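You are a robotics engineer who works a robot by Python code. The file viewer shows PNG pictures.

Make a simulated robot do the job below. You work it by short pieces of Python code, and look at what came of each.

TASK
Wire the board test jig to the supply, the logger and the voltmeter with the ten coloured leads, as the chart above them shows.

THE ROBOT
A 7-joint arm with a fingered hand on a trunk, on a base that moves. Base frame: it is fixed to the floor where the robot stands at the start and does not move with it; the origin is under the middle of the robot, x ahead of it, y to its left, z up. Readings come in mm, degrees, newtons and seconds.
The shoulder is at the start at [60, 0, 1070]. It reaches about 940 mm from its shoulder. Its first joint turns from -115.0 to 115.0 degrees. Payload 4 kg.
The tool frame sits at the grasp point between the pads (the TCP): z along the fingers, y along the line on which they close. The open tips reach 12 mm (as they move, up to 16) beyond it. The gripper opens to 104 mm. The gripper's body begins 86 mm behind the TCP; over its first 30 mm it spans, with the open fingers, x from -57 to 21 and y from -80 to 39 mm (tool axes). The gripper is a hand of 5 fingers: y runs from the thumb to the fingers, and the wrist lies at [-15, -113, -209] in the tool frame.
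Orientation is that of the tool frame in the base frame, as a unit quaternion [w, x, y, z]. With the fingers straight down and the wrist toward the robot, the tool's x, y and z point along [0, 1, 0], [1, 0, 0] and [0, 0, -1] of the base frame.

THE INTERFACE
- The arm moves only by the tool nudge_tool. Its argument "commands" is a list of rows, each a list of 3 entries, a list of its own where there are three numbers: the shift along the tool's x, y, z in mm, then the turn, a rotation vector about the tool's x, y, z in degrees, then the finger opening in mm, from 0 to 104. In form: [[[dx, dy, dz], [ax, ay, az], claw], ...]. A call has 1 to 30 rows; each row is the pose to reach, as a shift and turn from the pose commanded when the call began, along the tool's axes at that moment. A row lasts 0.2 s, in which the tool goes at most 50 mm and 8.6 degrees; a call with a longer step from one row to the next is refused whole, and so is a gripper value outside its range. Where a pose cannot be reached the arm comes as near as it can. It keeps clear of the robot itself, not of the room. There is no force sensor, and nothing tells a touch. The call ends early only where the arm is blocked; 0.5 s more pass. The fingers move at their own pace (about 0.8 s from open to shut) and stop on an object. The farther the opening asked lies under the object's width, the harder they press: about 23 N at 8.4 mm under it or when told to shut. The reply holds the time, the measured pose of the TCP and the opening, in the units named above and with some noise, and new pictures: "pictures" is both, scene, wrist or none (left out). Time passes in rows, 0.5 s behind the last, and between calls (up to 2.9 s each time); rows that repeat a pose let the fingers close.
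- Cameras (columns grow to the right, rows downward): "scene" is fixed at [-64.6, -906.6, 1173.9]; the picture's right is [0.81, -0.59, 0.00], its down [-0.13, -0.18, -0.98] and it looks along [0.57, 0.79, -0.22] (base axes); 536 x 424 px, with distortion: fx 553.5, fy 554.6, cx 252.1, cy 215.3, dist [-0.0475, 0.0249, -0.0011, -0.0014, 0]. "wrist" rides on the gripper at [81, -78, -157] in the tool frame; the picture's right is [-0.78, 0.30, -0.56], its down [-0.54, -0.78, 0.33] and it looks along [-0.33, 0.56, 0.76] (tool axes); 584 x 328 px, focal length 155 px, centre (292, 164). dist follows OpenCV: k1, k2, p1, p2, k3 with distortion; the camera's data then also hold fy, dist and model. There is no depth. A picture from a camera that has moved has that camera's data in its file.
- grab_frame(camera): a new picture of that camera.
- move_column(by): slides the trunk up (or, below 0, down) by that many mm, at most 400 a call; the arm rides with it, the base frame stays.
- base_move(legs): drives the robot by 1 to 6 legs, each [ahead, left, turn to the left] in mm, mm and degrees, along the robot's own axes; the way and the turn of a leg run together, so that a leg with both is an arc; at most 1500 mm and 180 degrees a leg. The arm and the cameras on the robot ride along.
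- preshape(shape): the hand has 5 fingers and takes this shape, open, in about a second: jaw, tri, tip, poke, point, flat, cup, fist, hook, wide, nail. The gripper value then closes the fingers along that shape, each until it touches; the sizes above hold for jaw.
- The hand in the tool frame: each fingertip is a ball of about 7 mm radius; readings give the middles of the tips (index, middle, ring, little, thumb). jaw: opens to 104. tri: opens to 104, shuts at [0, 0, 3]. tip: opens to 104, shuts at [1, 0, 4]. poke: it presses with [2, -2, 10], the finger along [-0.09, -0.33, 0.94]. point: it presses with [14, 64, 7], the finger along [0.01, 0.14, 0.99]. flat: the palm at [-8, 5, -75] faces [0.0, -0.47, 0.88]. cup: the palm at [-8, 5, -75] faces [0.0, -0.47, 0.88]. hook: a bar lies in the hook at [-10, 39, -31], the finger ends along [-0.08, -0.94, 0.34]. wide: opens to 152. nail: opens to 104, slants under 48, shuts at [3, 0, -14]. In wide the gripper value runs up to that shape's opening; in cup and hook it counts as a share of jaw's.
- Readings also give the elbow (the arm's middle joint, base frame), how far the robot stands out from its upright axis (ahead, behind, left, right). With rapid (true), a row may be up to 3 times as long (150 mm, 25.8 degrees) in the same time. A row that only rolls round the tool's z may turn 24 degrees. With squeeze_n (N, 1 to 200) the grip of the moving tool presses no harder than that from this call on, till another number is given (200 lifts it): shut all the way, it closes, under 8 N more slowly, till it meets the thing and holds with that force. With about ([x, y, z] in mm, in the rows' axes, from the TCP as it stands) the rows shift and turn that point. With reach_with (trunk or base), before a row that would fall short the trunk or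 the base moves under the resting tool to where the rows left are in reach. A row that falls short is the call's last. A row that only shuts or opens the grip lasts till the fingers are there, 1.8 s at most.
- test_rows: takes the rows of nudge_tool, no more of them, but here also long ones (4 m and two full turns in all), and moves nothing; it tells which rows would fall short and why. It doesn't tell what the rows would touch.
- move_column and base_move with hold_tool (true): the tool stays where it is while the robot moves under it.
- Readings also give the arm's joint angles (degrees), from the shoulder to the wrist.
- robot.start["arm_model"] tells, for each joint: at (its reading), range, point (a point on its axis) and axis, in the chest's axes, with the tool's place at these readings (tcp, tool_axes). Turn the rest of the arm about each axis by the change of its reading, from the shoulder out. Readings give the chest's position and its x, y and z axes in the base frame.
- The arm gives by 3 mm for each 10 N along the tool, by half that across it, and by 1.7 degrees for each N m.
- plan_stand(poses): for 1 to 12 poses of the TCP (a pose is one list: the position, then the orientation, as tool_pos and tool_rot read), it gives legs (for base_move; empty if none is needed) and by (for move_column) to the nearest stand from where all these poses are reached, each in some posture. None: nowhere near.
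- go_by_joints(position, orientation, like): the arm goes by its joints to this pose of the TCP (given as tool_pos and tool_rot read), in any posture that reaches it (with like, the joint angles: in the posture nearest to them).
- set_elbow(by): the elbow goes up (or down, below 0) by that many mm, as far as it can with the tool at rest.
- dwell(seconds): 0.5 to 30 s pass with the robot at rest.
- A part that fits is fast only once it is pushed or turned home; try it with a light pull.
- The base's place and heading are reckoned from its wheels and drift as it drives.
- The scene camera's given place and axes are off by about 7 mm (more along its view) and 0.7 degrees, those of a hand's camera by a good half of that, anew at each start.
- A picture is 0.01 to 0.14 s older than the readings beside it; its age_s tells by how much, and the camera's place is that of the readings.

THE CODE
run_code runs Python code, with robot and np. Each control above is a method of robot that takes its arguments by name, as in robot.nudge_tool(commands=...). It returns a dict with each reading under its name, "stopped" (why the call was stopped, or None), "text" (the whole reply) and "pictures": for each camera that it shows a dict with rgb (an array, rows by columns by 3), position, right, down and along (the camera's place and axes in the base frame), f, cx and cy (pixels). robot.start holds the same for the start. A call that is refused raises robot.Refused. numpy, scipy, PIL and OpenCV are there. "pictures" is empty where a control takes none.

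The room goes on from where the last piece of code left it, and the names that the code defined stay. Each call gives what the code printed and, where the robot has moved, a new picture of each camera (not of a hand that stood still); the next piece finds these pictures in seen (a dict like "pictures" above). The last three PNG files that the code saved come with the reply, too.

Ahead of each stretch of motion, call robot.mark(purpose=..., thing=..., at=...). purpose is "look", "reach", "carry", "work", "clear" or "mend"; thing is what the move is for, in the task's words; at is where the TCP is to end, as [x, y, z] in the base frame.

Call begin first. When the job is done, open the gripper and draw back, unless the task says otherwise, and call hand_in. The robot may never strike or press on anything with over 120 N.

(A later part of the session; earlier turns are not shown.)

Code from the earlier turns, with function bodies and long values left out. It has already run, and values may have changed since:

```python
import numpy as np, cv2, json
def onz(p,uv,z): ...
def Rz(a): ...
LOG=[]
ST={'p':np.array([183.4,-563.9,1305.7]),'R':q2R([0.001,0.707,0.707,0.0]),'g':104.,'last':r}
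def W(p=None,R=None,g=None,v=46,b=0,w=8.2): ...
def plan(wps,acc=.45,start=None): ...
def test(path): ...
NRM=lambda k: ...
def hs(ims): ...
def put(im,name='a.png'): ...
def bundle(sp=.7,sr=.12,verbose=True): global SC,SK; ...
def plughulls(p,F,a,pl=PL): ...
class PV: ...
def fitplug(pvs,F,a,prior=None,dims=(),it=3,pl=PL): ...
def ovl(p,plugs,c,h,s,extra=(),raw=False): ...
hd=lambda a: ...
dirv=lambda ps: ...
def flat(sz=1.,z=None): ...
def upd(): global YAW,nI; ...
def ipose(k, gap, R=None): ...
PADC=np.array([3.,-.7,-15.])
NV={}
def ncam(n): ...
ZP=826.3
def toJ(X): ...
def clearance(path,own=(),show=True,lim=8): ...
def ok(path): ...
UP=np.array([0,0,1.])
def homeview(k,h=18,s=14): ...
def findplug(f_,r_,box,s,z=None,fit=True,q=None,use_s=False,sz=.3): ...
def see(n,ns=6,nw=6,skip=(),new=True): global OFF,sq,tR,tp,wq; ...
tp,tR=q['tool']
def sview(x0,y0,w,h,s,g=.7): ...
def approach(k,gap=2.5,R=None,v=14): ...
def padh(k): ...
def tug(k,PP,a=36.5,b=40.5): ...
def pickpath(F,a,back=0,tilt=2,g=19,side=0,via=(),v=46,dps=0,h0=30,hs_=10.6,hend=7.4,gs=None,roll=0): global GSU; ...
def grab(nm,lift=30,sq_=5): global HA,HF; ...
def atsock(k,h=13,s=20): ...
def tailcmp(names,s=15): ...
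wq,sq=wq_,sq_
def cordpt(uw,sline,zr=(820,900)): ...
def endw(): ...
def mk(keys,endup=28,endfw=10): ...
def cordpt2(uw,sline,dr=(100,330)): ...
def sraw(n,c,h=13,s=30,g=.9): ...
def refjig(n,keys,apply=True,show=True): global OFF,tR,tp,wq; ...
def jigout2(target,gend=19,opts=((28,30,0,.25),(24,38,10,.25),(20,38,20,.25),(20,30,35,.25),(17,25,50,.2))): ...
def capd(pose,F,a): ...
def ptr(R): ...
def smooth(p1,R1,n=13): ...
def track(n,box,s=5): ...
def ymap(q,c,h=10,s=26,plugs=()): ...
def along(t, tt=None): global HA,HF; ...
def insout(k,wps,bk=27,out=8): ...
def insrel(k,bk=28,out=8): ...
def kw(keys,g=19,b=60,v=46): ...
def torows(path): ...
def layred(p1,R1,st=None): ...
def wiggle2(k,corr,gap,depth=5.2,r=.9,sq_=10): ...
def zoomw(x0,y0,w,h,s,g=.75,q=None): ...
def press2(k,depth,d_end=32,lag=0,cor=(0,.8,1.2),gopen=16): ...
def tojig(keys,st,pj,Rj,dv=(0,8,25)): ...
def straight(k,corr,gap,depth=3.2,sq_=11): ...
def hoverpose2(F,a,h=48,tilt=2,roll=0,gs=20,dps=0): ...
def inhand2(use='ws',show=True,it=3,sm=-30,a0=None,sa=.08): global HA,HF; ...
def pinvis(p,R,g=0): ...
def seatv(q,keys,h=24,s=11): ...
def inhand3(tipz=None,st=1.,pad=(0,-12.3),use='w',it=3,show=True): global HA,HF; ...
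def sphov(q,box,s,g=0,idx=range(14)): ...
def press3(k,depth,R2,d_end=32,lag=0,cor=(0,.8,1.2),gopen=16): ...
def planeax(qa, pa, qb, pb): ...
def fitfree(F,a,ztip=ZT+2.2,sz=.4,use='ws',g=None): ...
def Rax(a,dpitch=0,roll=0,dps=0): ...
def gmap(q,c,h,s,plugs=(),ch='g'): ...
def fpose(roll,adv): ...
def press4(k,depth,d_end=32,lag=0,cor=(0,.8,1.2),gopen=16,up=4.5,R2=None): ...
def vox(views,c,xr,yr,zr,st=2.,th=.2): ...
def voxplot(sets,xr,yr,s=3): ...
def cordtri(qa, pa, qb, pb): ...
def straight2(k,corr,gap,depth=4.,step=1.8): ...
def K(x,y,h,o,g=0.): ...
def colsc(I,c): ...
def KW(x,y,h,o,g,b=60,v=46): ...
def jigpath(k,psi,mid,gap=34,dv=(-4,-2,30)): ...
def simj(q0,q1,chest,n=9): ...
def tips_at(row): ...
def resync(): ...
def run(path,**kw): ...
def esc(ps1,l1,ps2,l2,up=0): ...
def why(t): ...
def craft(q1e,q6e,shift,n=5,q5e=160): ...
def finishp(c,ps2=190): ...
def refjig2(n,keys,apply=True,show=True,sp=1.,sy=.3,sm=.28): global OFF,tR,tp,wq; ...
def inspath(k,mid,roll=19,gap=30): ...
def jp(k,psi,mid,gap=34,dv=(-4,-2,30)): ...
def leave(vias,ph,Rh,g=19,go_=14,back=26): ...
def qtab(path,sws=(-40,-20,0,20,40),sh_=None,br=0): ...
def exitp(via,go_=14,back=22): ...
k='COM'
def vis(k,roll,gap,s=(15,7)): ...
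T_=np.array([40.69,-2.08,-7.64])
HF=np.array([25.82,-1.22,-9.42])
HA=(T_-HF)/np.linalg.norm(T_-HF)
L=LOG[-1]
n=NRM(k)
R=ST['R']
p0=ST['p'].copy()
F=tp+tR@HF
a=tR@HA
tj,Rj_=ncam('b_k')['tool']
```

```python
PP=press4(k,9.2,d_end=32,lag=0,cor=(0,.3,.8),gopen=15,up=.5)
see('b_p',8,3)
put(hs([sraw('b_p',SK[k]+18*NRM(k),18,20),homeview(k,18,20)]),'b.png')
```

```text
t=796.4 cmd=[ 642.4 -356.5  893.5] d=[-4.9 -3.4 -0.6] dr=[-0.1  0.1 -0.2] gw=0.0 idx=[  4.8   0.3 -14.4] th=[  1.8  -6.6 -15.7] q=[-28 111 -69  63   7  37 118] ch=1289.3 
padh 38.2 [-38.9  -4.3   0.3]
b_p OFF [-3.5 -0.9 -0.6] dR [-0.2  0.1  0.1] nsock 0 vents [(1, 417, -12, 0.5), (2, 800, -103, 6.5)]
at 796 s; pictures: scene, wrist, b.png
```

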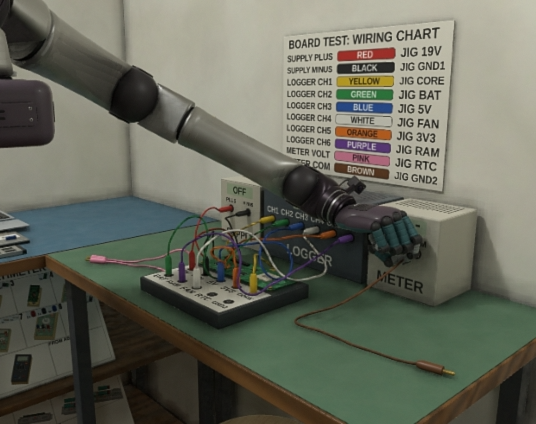

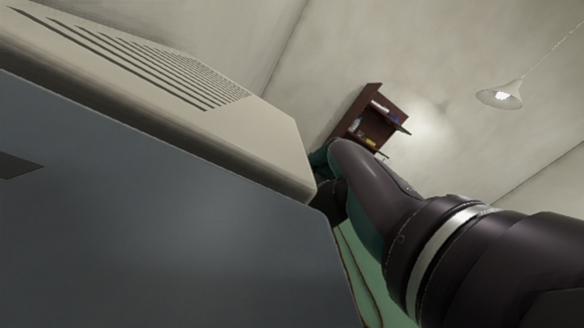

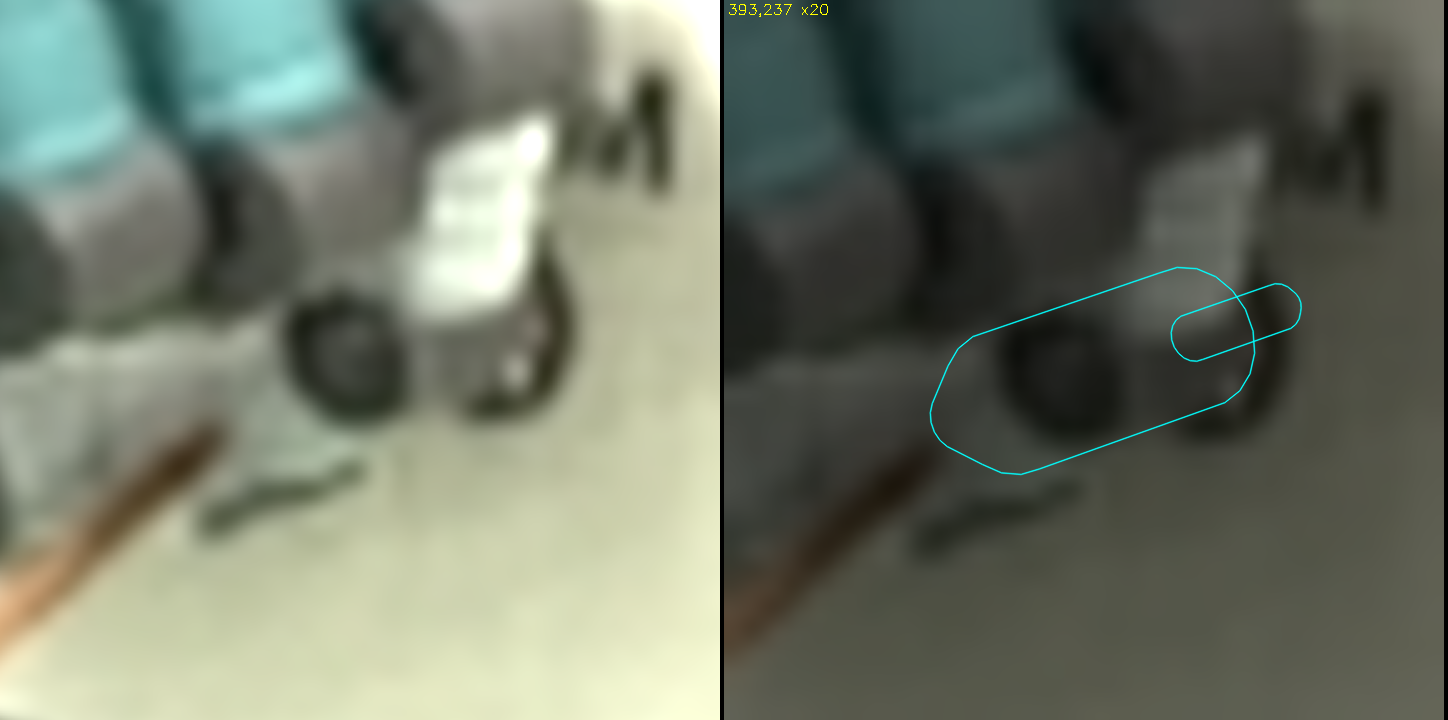

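```python
for nm,kk in (('b_p','COM'),('p_p','CH6')):
    q=ncam(nm); t_,R_=q['tool']; L=NV[nm]['w']['log']; ft=L['ft']
    print(nm,'located',np.round(toJ(t_+R_@PADC)-toJ(SK[kk]),1),'read',np.round(toJ(L['p']+L['R']@PADC)-toJ(SK[kk]),1),'cmd',np.round(toJ(L['cp']+L['cR']@PADC)-toJ(SK[kk]),1),ft[[0,4]].round(1))
for i in range(3):
    r=robot.grab_frame(camera='scene')
print(r.keys())
```

```text
b_p located [-37.4  -2.    0.4] read [-38.9  -4.3   0.3] cmd [-33.8  -1.5   1. ] [[  4.8   0.3 -14.4]
 [  1.8  -6.6 -15.7]]
p_p located [-37.8  -0.4  -0.6] read [-38.    0.2  -1.9] cmd [-32.9   0.1   0.1] [[  5.2   2.4 -14.4]
 [  3.1  -8.4 -15.6]]
dict_keys(['stopped', 'text', 'taken', 'pictures'])
at 796 s; pictures: none, as the robot has not moved
```

```python
tug(k,PP,38,42)
see('b_t',8,3)
put(sview(400,345,70,45,16),'b.png')
F=onz(sq,np.array([442.5,371.3]),ZP); a=F-onz(sq,np.array([415.5,364.]),ZP); a/=np.linalg.norm(a); print(toJ(F),hd(a))
o=fitplug([PV(sq,F,a,(),smin=-33)],F,a,flat(.3),it=3); Fb,ab=o[:2]; print(toJ(Fb).round(1),round(hd(ab),1),o[4])
put(ovl(sq,[(F,a),(Fb,ab)],F-10*a,(36,22),15))
```

```text
t=797.4 cmd=[ 632.4 -357.8  892.7] d=[ 0.5 -0.4 -0.2] dr=[0.  0.2 0.1] gw=0.0 idx=[  7.1  -0.4 -12.7] th=[  1.4  -7.4 -15.8] q=[-29 111 -69  65   7  35 118] ch=1288.6 
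pads after pull 42.6
b_t OFF [ 1.4  1.1 -0. ] dR [-0.1  0.1  0.3] nsock 0 vents [(1, 325, -12, 0.5), (2, 800, -99, 6.5)]
[  31.43 -411.88  -19.75] -70.12210413409969
[  32.8 -411.7  -19.7] -72.6 [9.5]
at 797 s; pictures: scene, wrist, b.png, a.png
```

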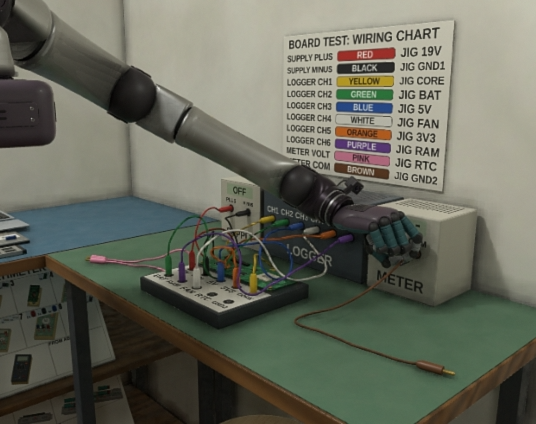

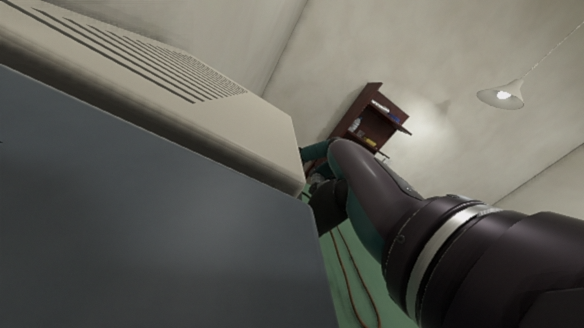

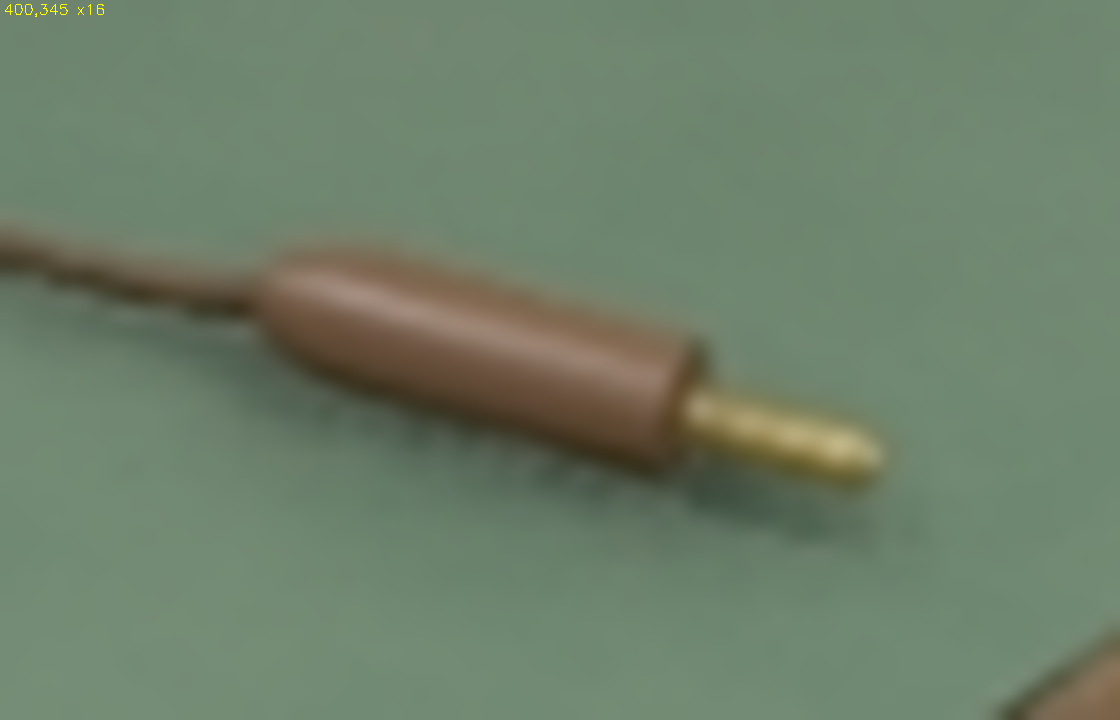

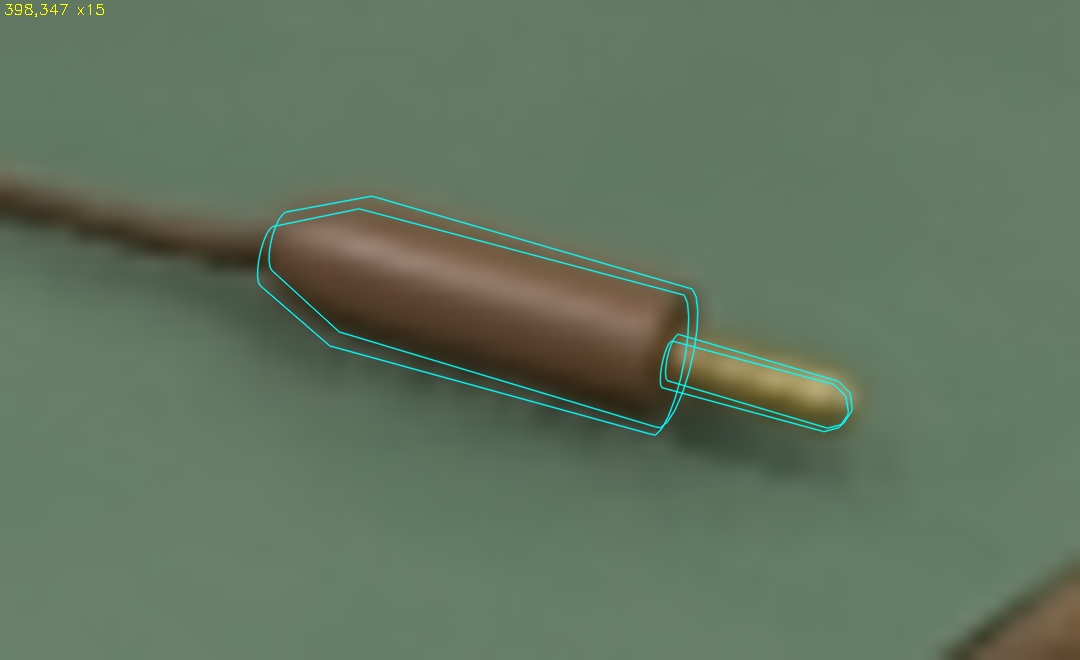

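```python
ab=dirv(-70.)
ph,Rh=hoverpose2(Fb,ab,h=40,tilt=8,roll=-3,gs=30)
R=ST['R']; p0=ST['p'].copy()
path=[(p0,R,17.)]+plan([W(p0-R[:,2]*16+UP*16+NRM(k)*8,R,19,v=14,b=10),KW(105,-305,125,(-25,10,14),19,b=60,v=40),W(ph+UP*25,Rh,19,v=34,b=20),W(ph,Rh,19,v=16)],start=dict(p=p0,R=R,g=17.))
print(len(path),why(test(path))); clearance(path[2:],own=(k,),lim=20); ok(path)
robot.mark(purpose='reach',thing='brown lead, second plug',at=[float(v) for v in ph])
run(path)
see('c_h',8,7)
put(hs([ovl(wq,[(Fb,ab)],Fb-15*ab,36,10),homeview('COM',18,20)]))
```

```text
16 OK
14 rows; near: {}
t=802.5 cmd=[ 491.3 -498.3  843.5] d=[ 1.  -0.2  0.3] dr=[-0.1 -0.1 -0.1] gw=19.5 idx=[  3.2  16.7 -13.7] th=[  2.  -18.3 -15.3] q=[ 13  98 -52  46  28  66 127] ch=1290.3 
c_h OFF [ 1.3 -0.9 -0.5] dR [-0.3  0.2 -0. ] nsock 0 vents []
at 802 s; pictures: scene, wrist, a.png
```

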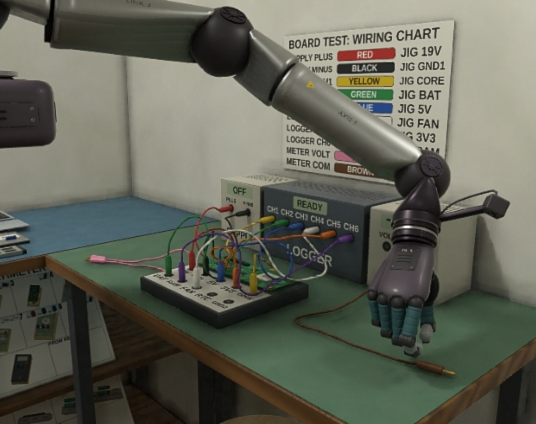

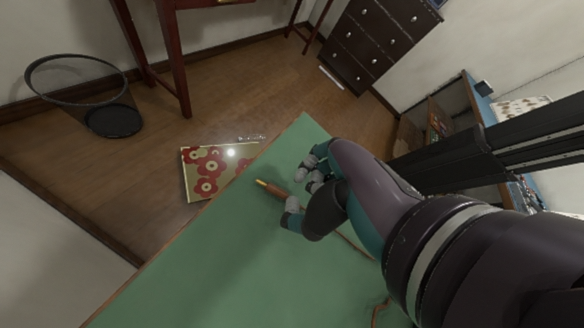

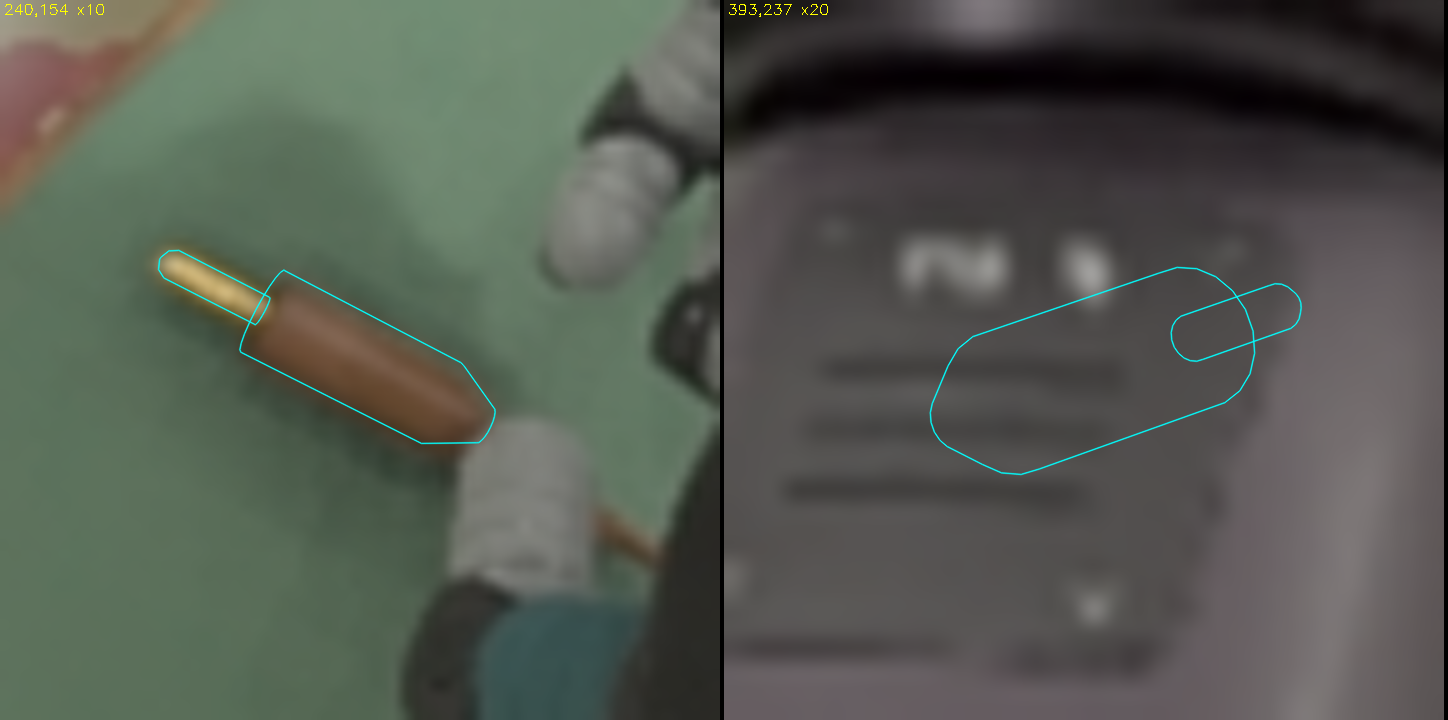

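```python
Fb,ab=findplug((260,311),(490,436),(240,154),10)
put(ovl(wq,[(Fb,ab)],Fb-15*ab,30,12),'b.png')
path=pickpath(Fb,ab,back=0,tilt=8,roll=-3,g=19,hend=7.2,gs=24,h0=24); ok(path)
robot.mark(purpose='reach',thing='brown lead, second plug',at=[float(v) for v in path[-1][0]])
run(path)
robot.mark(purpose='carry',thing='brown plug to jig socket GND2',at=[float(v) for v in SK['GND2']])
grab('c_g')
inhand2(a0=np.array([.99,0,.12]))
```

```text
F [ 503.3  -527.8   826.32] hd -70.2 az -0.001 [5.9]
t=803.7 cmd=[ 493.8 -504.   812.8] d=[-0.9  0.4  1.1] dr=[-0.2  0.2  0. ] gw=19.6 idx=[  3.2  16.7 -13.7] th=[  2.  -18.3 -15.3] q=[ 16 102 -52  38  28  67 130] ch=1290.3 
t=805.4 cmd=[ 493.8 -504.   812.8] d=[-0.8 -0.9  0.7] dr=[-0.1 -0.1  0.1] gw=9.1 idx=[  2.9  10.3 -13.6] th=[  3.6 -12.6 -16.1] q=[ 16 102 -52  38  28  67 130] ch=1290.3 
t=806.7 cmd=[ 493.8 -504.   842.8] d=[ 2.9  0.5 -0.1] dr=[-0.1 -0.1  0.1] gw=9.0 idx=[  2.9  10.3 -13.6] th=[  3.6 -12.6 -16.1] q=[ 14  98 -52  44  28  67 127] ch=1290.3 
c_g OFF [2.3 0.3 0.3] dR [-0.2  0.2  0.3] nsock 0 vents []
HF [26.74  1.24 -8.96] HA [0.98 0.04 0.17] tip [41.51  1.89 -6.44] at pads [  3.     0.2  -13.02] sd [0.16 0.2  0.19 0.29 0.33] [7.8, 6.5]
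at 807 s; pictures: scene, wrist, b.png, a.png
```

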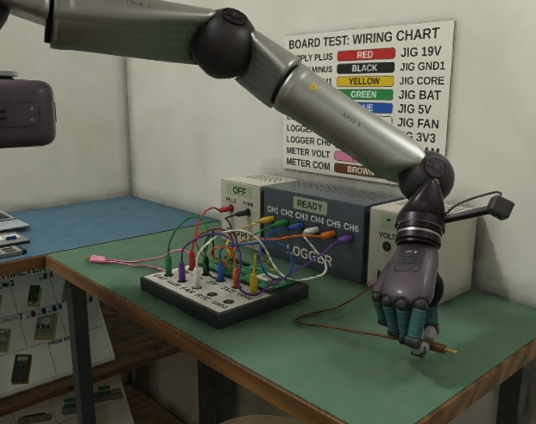

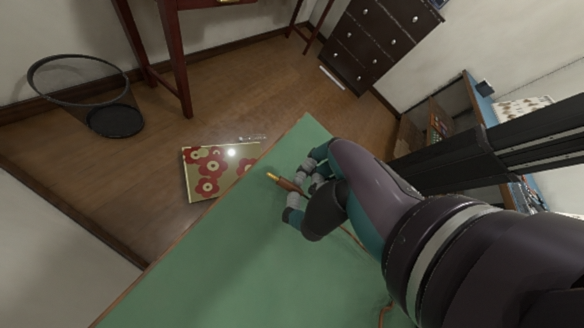

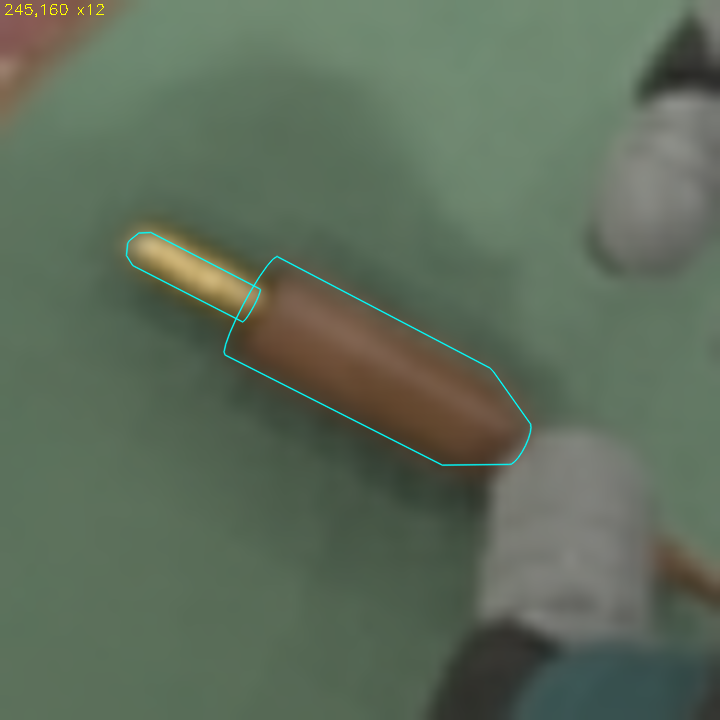

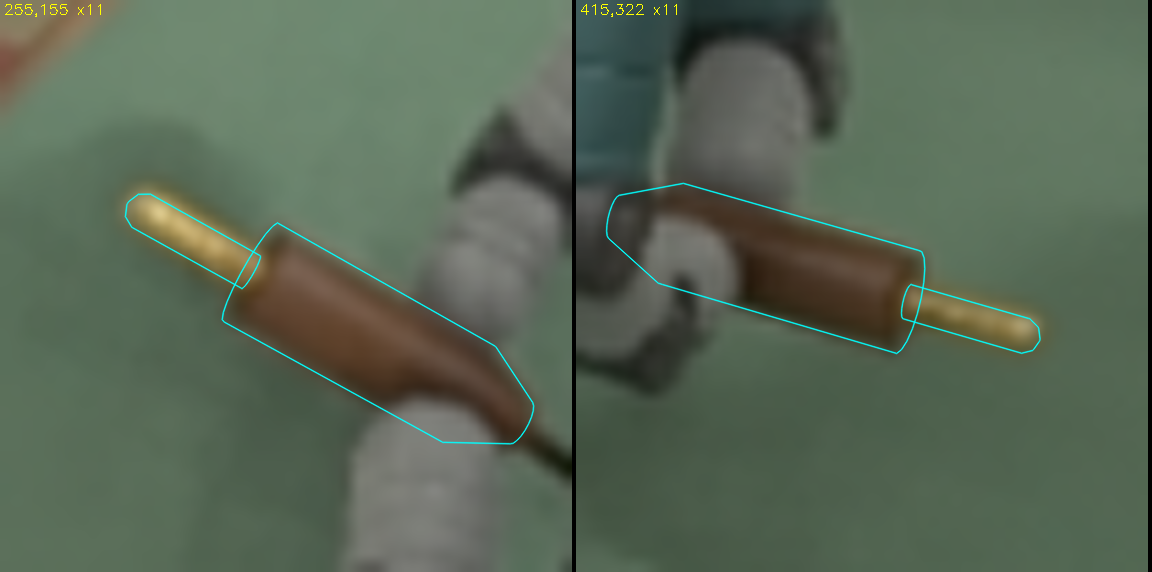

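```python
k='GND2'; OFF=np.array([-.9,0,0.])
cands=[]
for psi,mid,dv in [(180,[(20,-330,125,(-90,0,-3)),(-10,-205,210,(-135,-30,0)),(-56,-105,180,(-172,-68,0))],(-6,-2,28)),
                   (184,[(20,-330,125,(-90,0,-3)),(-5,-205,210,(-135,-30,0)),(-52,-105,180,(-170,-68,0))],(-4,-2,28))]:
    path=jp(k,psi,mid,34,dv); Rj=path[-1][1]; ext=path+[(ipose(k,g_,Rj)-OFF,Rj,0.) for g_ in (10,-8,-15)]; cands.append(path); print(psi,len(path),why(test(ext))); clearance(ext[2:],lim=20)
qtab(ext[-1:])
```

```text
180 22 OK
23 rows; near: {'jig': (11.7, 22, (9, 47, -36))}
184 22 OK
23 rows; near: {'jig': (11.7, 22, (9, 47, -36))}
0 (-162, -80, -14) 29 -23 108 108 84 | 44 -11 94 93 81 | 59 0 81 78 81 | 74 11 66 64 86 | 89 23 48 51 95
at 807 s; pictures: scene, wrist
```

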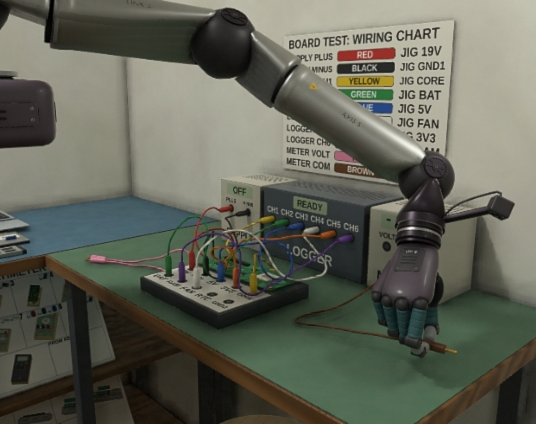

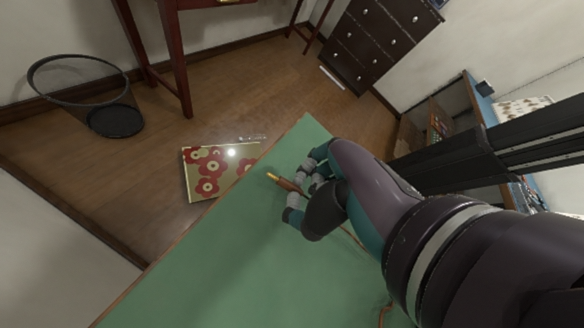

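```python
path=cands[0]
robot.mark(purpose='carry',thing='brown plug to jig socket GND2',at=[float(v) for v in path[-1][0]])
run(path,squeeze_n=10)
see('c_j',8,7)
JK=('BAT','RAM','FAN','5V','3V3','CORE')
refjig2('c_j',JK)
put(hs([zoomw(150,60,300,220,3),sview(160,190,200,150,4),homeview('COM',16,16)]),'b.png')
inhand2()
```

```text
t=811.5 cmd=[ 399.6 -212.6  920.6] d=[ 0.1  1.  -0.2] dr=[0.1 0.1 0.2] gw=6.9 idx=[  4.    9.1 -13.9] th=[  3.6 -12.6 -16.1] q=[ 42  87 -13 109  98  96  80] ch=1285.5 
c_j OFF [-0.8 -0.1 -0.4] dR [0.1 0.1 0.2] nsock 1 vents []
c_j seen [('BAT', np.float64(0.42)), ('RAM', np.float64(0.16)), ('FAN', np.float64(0.08)), ('5V', np.float64(0.73)), ('3V3', np.float64(0.97)), ('CORE', np.float64(0.48))] -> dx,dy,yaw [-0.5  -0.74 -0.15]
c_j left [('BAT', np.float64(0.06)), ('RAM', np.float64(-0.16)), ('FAN', np.float64(-0.27)), ('5V', np.float64(0.21)), ('3V3', np.float64(0.42)), ('CORE', np.float64(-0.15))]
OFF [-1.25 -0.86 -0.4 ]
HF [26.16 -0.15 -8.95] HA [0.99 0.01 0.12] tip [41.06 -0.06 -7.17] at pads [  3.    -0.28 -11.72] sd [0.65 0.44 0.26 0.47 0.61] [14.8, 10.3]
at 812 s; pictures: scene, wrist, c.png, a.png
```

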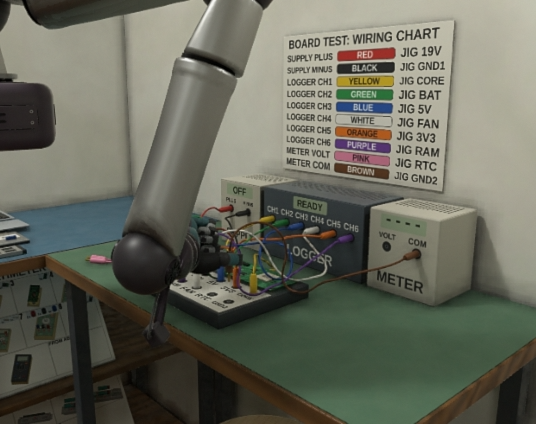

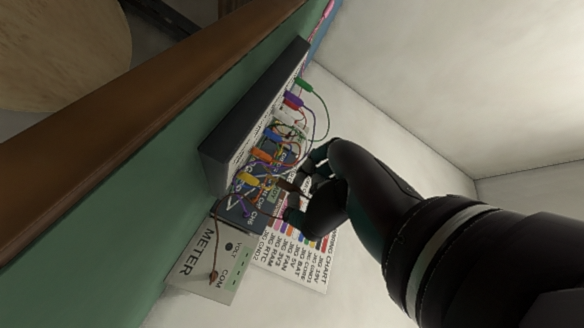

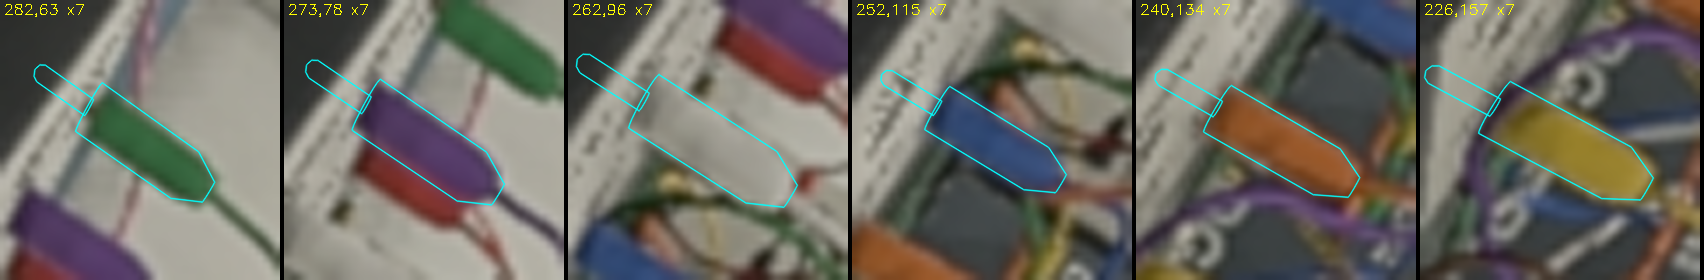

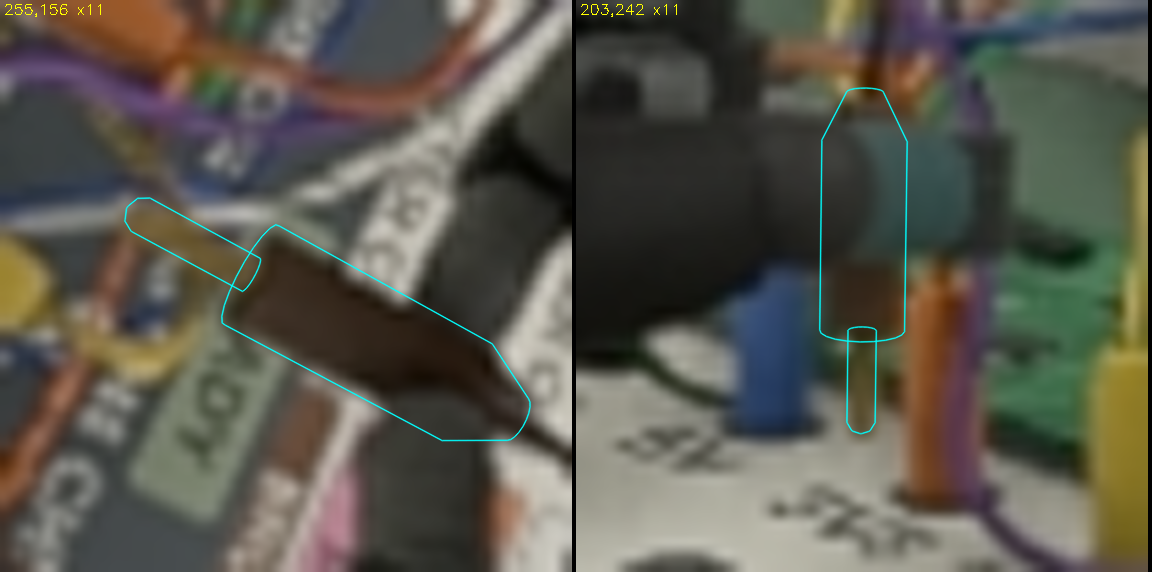

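```python
put(hs([sview(160,190,200,150,4),homeview('COM',16,18),seatv(wq,['COM','CH6'],16,14)]),'d.png')
approach(k,2.5)
see('c_k',8,8); refjig2('c_k',JK,show=False)
inhand2(show=False); atsock(k)
put(hs([sraw('c_k',SK[k]+6*NRM(k)),sraw('c_j',SK[k]+6*NRM(k))]),'b.png')
```

```text
4 rows; near: {}
t=812.8 cmd=[ 398.6 -211.3  889.6] d=[-0.4 -1.1  0. ] dr=[0.2 0.2 0. ] gw=6.9 idx=[  4.    9.1 -13.9] th=[  3.6 -12.6 -16.1] q=[ 45  94 -11 102  96  98  79] ch=1285.5 
c_k OFF [-1.1 -0.7 -1. ] dR [-0.   0.   0.3] nsock 1 vents []
c_k seen [('BAT', np.float64(0.73)), ('RAM', np.float64(0.65)), ('FAN', np.float64(-0.04)), ('5V', np.float64(0.37)), ('3V3', np.float64(0.82)), ('CORE', np.float64(0.79))] -> dx,dy,yaw [-0.39 -0.59 -0.25]
c_k left [('BAT', np.float64(0.14)), ('RAM', np.float64(0.16)), ('FAN', np.float64(-0.46)), ('5V', np.float64(-0.19)), ('3V3', np.float64(0.18)), ('CORE', np.float64(0.17))]
OFF [-1.47 -1.3  -1.05]
HF [25.24 -1.09 -9.41] HA [ 0.99 -0.02  0.09] tip [40.17 -1.39 -7.99] at pads [  3.    -0.63 -11.51] sd [0.68 0.52 0.3  0.55 0.65] [11.6, 11.8]
tip-mouth [-1.13 -1.69  2.85]
mouth px [275. 387.] tip px [277. 363.]
at 813 s; pictures: scene, wrist, a.png, b.png
```

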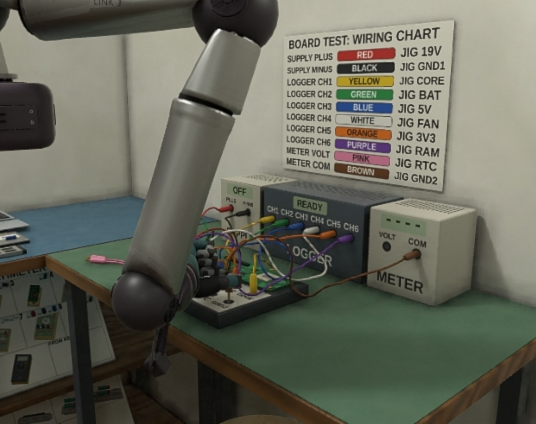

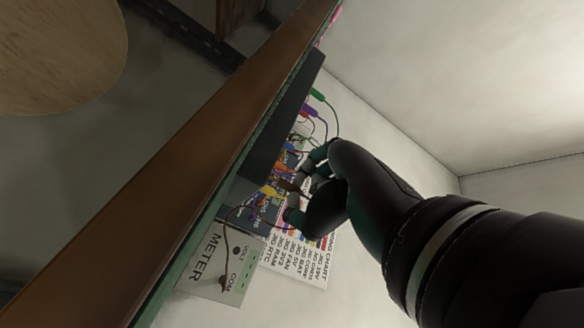

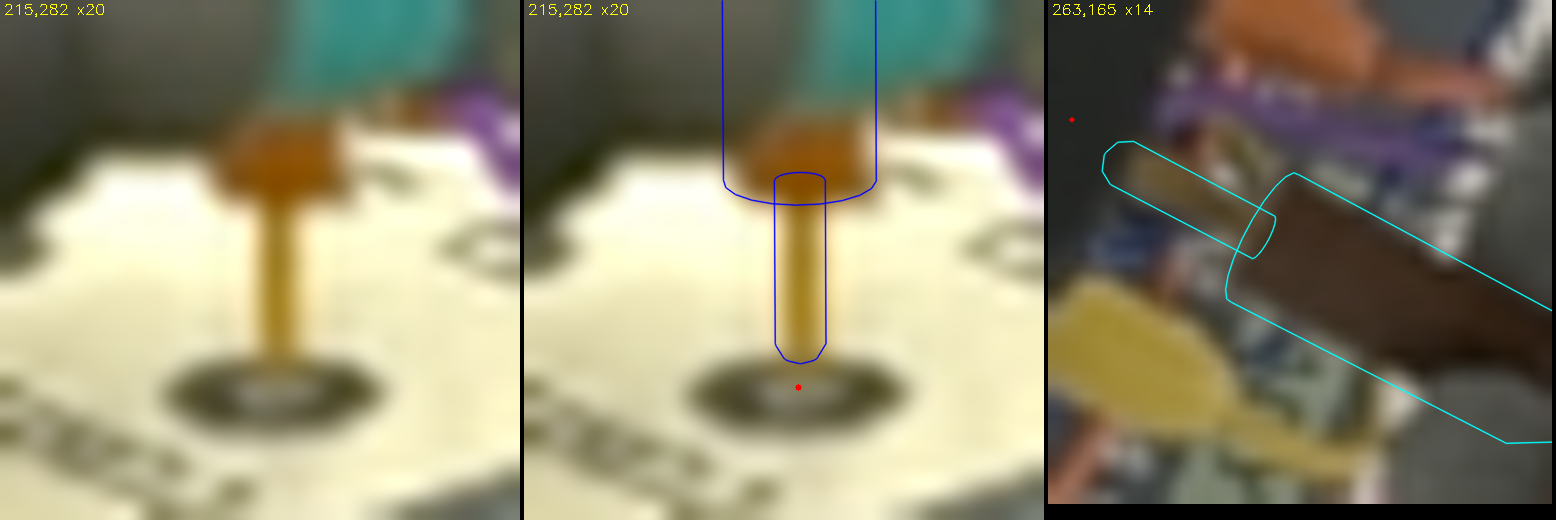

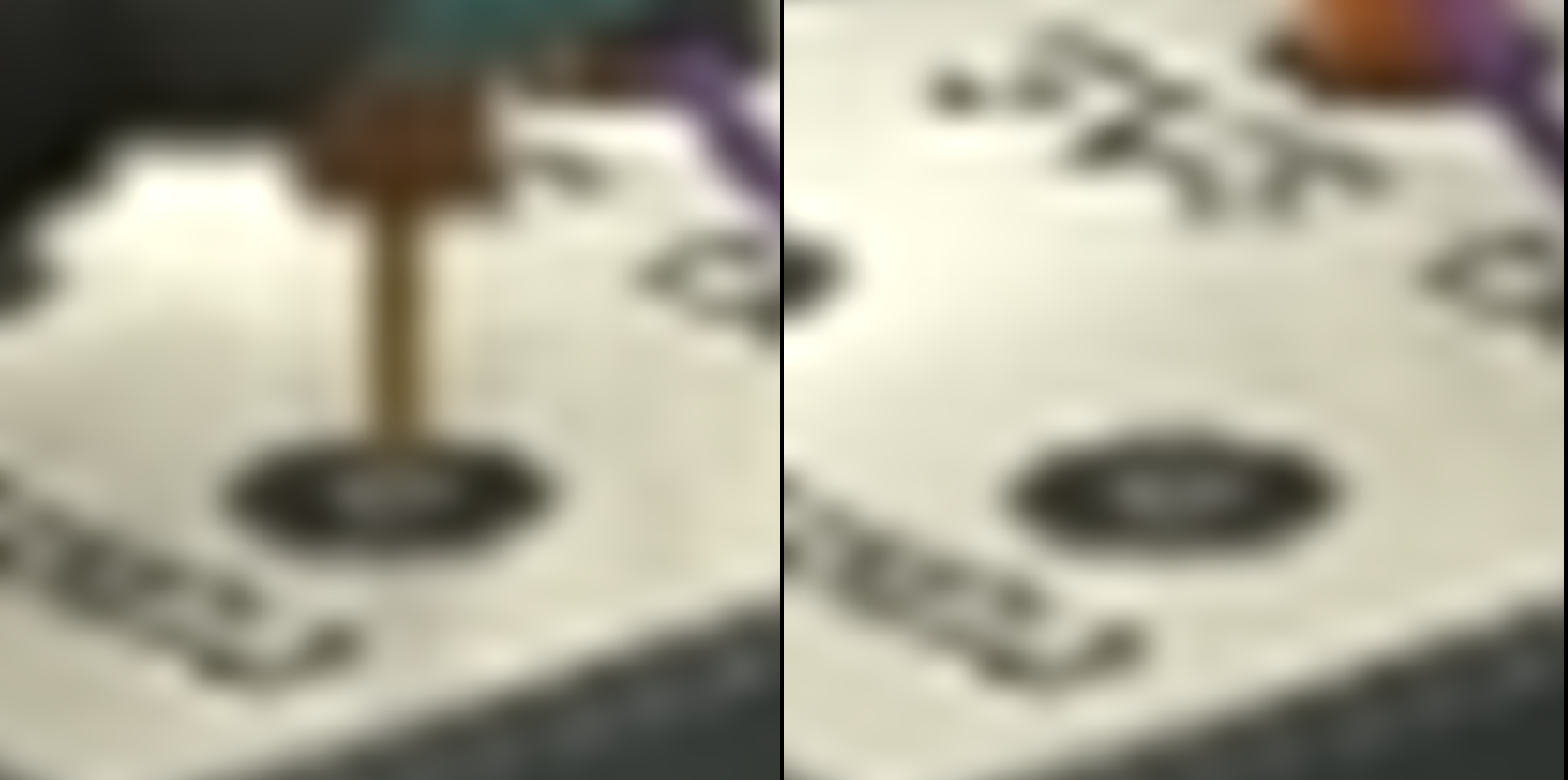

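```python
ims=[]
for nm in ('c_j','c_k'):
    q=ncam(nm); t_,R_=q['tool']; im=zoomw(260,168,48,34,17,g=.55,q=q)
    for (hf,T_,col) in (([26.16,-.15,-8.95],[41.06,-.06,-7.17],(255,0,0)),([25.24,-1.09,-9.41],[40.17,-1.39,-7.99],(0,255,255))):
        hf=np.array(hf); ha=np.array(T_)-hf; ha/=np.linalg.norm(ha)
        for Hh in plughulls(q,t_+R_@hf,R_@ha): cv2.polylines(im,[((Hh-[260,168])*17*16-8).astype(np.int32)],True,col,1,cv2.LINE_AA,4)
    ims.append(np.vstack([zoomw(260,168,48,34,17,g=.55,q=q),im]))
put(hs(ims))
put(hs([homeview('COM',16,18),seatv(wq,['COM'],14,18)]),'b.png')
```

```text
at 813 s; pictures: a.png, b.png
```

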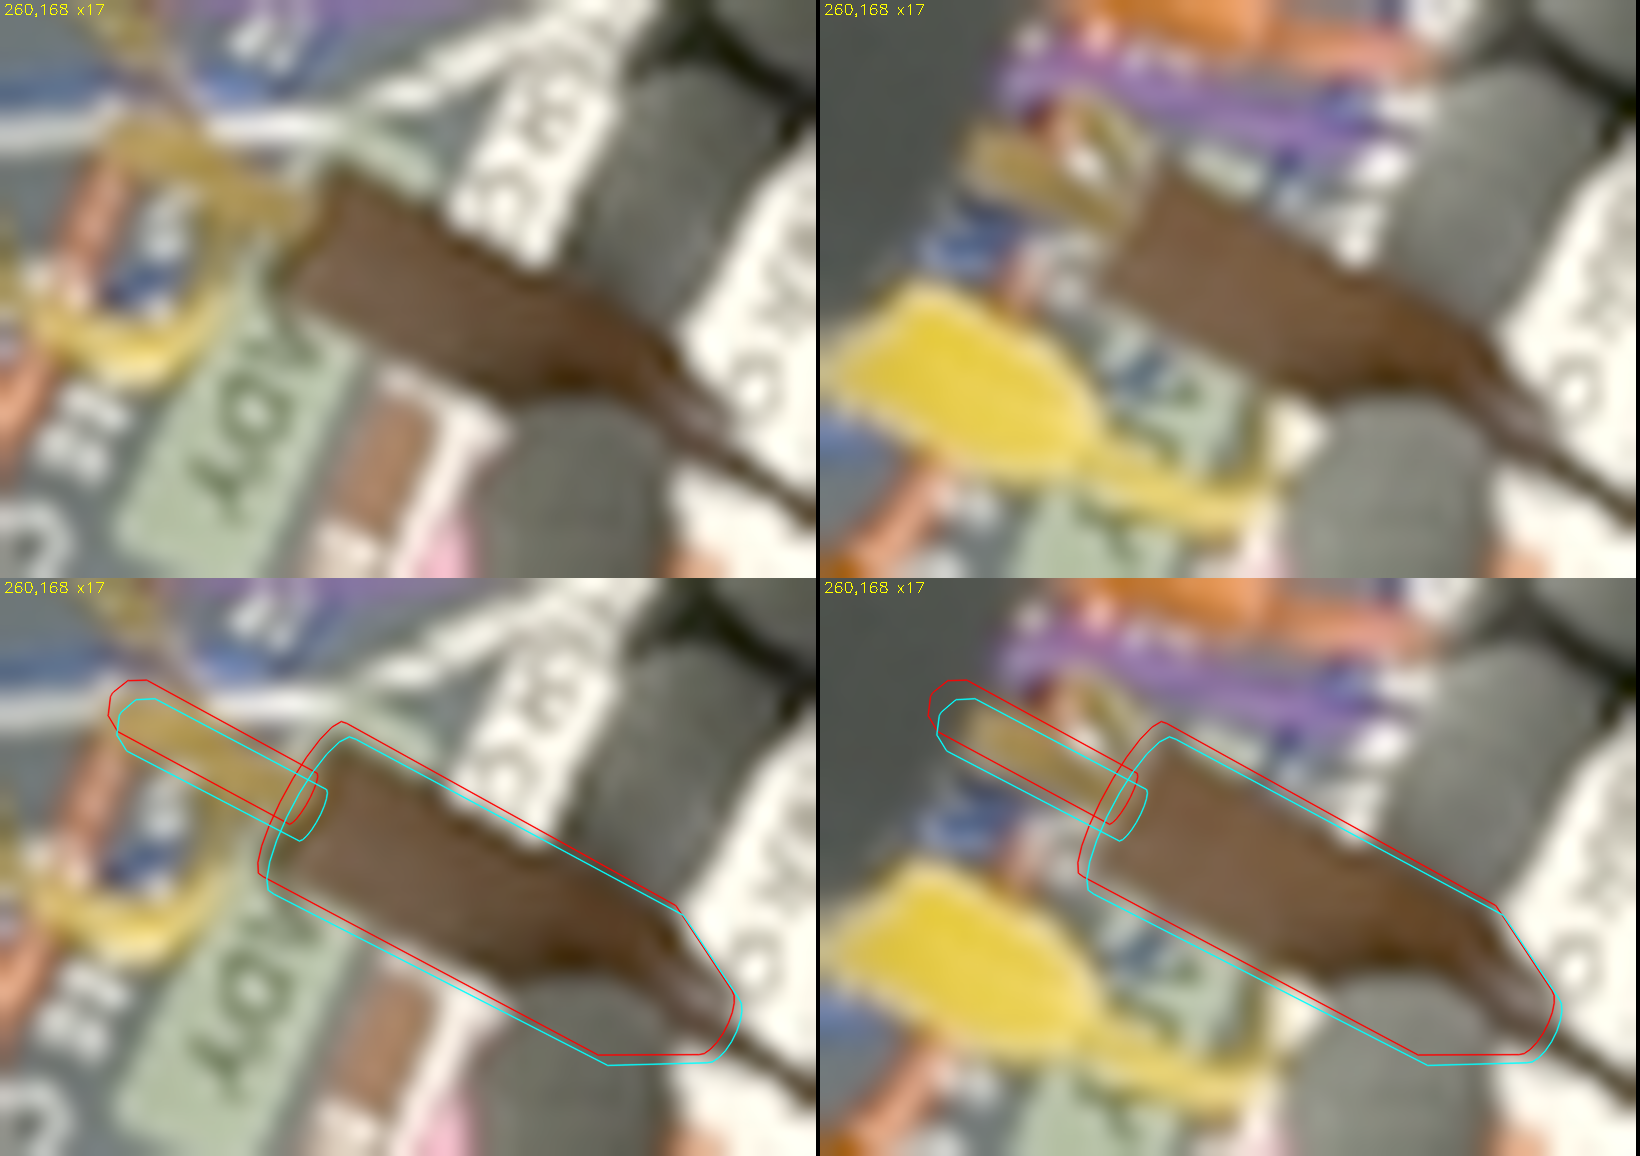

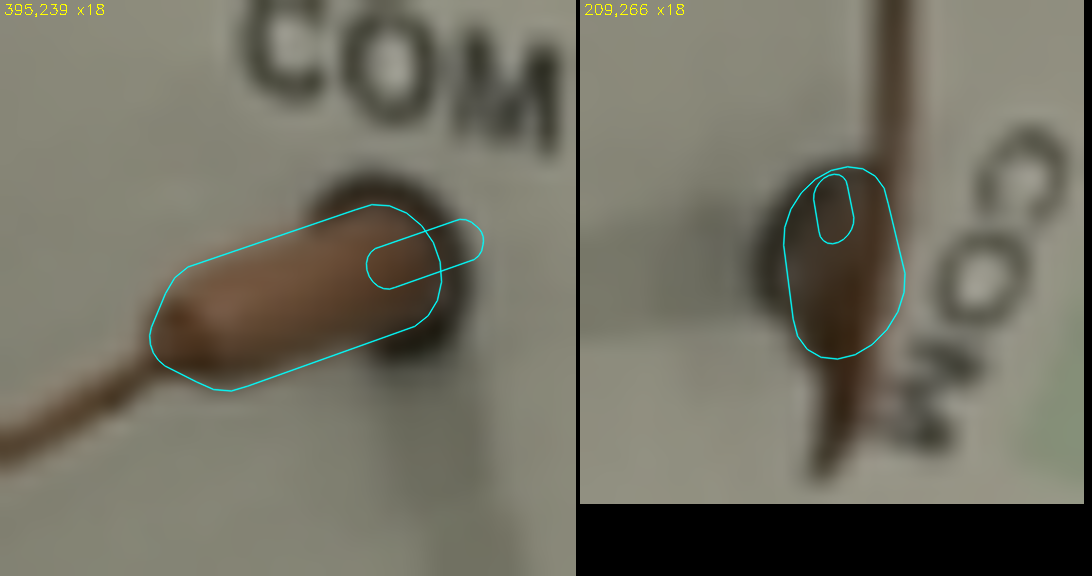

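```python
HF=np.array([25.5,-.8,-9.25]); HA=np.array([40.45,-.95,-7.7])-HF; HA/=np.linalg.norm(HA)
straight2(k,(.4,1.15,0),2.6,4.0)
see('c_l',8,8)
put(hs([sraw('c_k',SK[k]+8*NRM(k)),sraw('c_l',SK[k]+8*NRM(k))]),'b.png'); put(tailcmp(['c_k','c_l']))
```

```text
t=814.2 cmd=[ 398.9 -210.1  883. ] d=[ 1.1 -0.1  0.8] dr=[0.  0.2 0.2] gw=6.9 idx=[  4.    9.1 -13.9] th=[  3.6 -12.6 -16.1] q=[ 45  95 -11 101  97  97  79] ch=1285.5 
c_l OFF [-1.  -0.6  0.2] dR [0.1 0.1 0.4] nsock 1 vents []
at 814 s; pictures: scene, wrist, b.png, a.png
```

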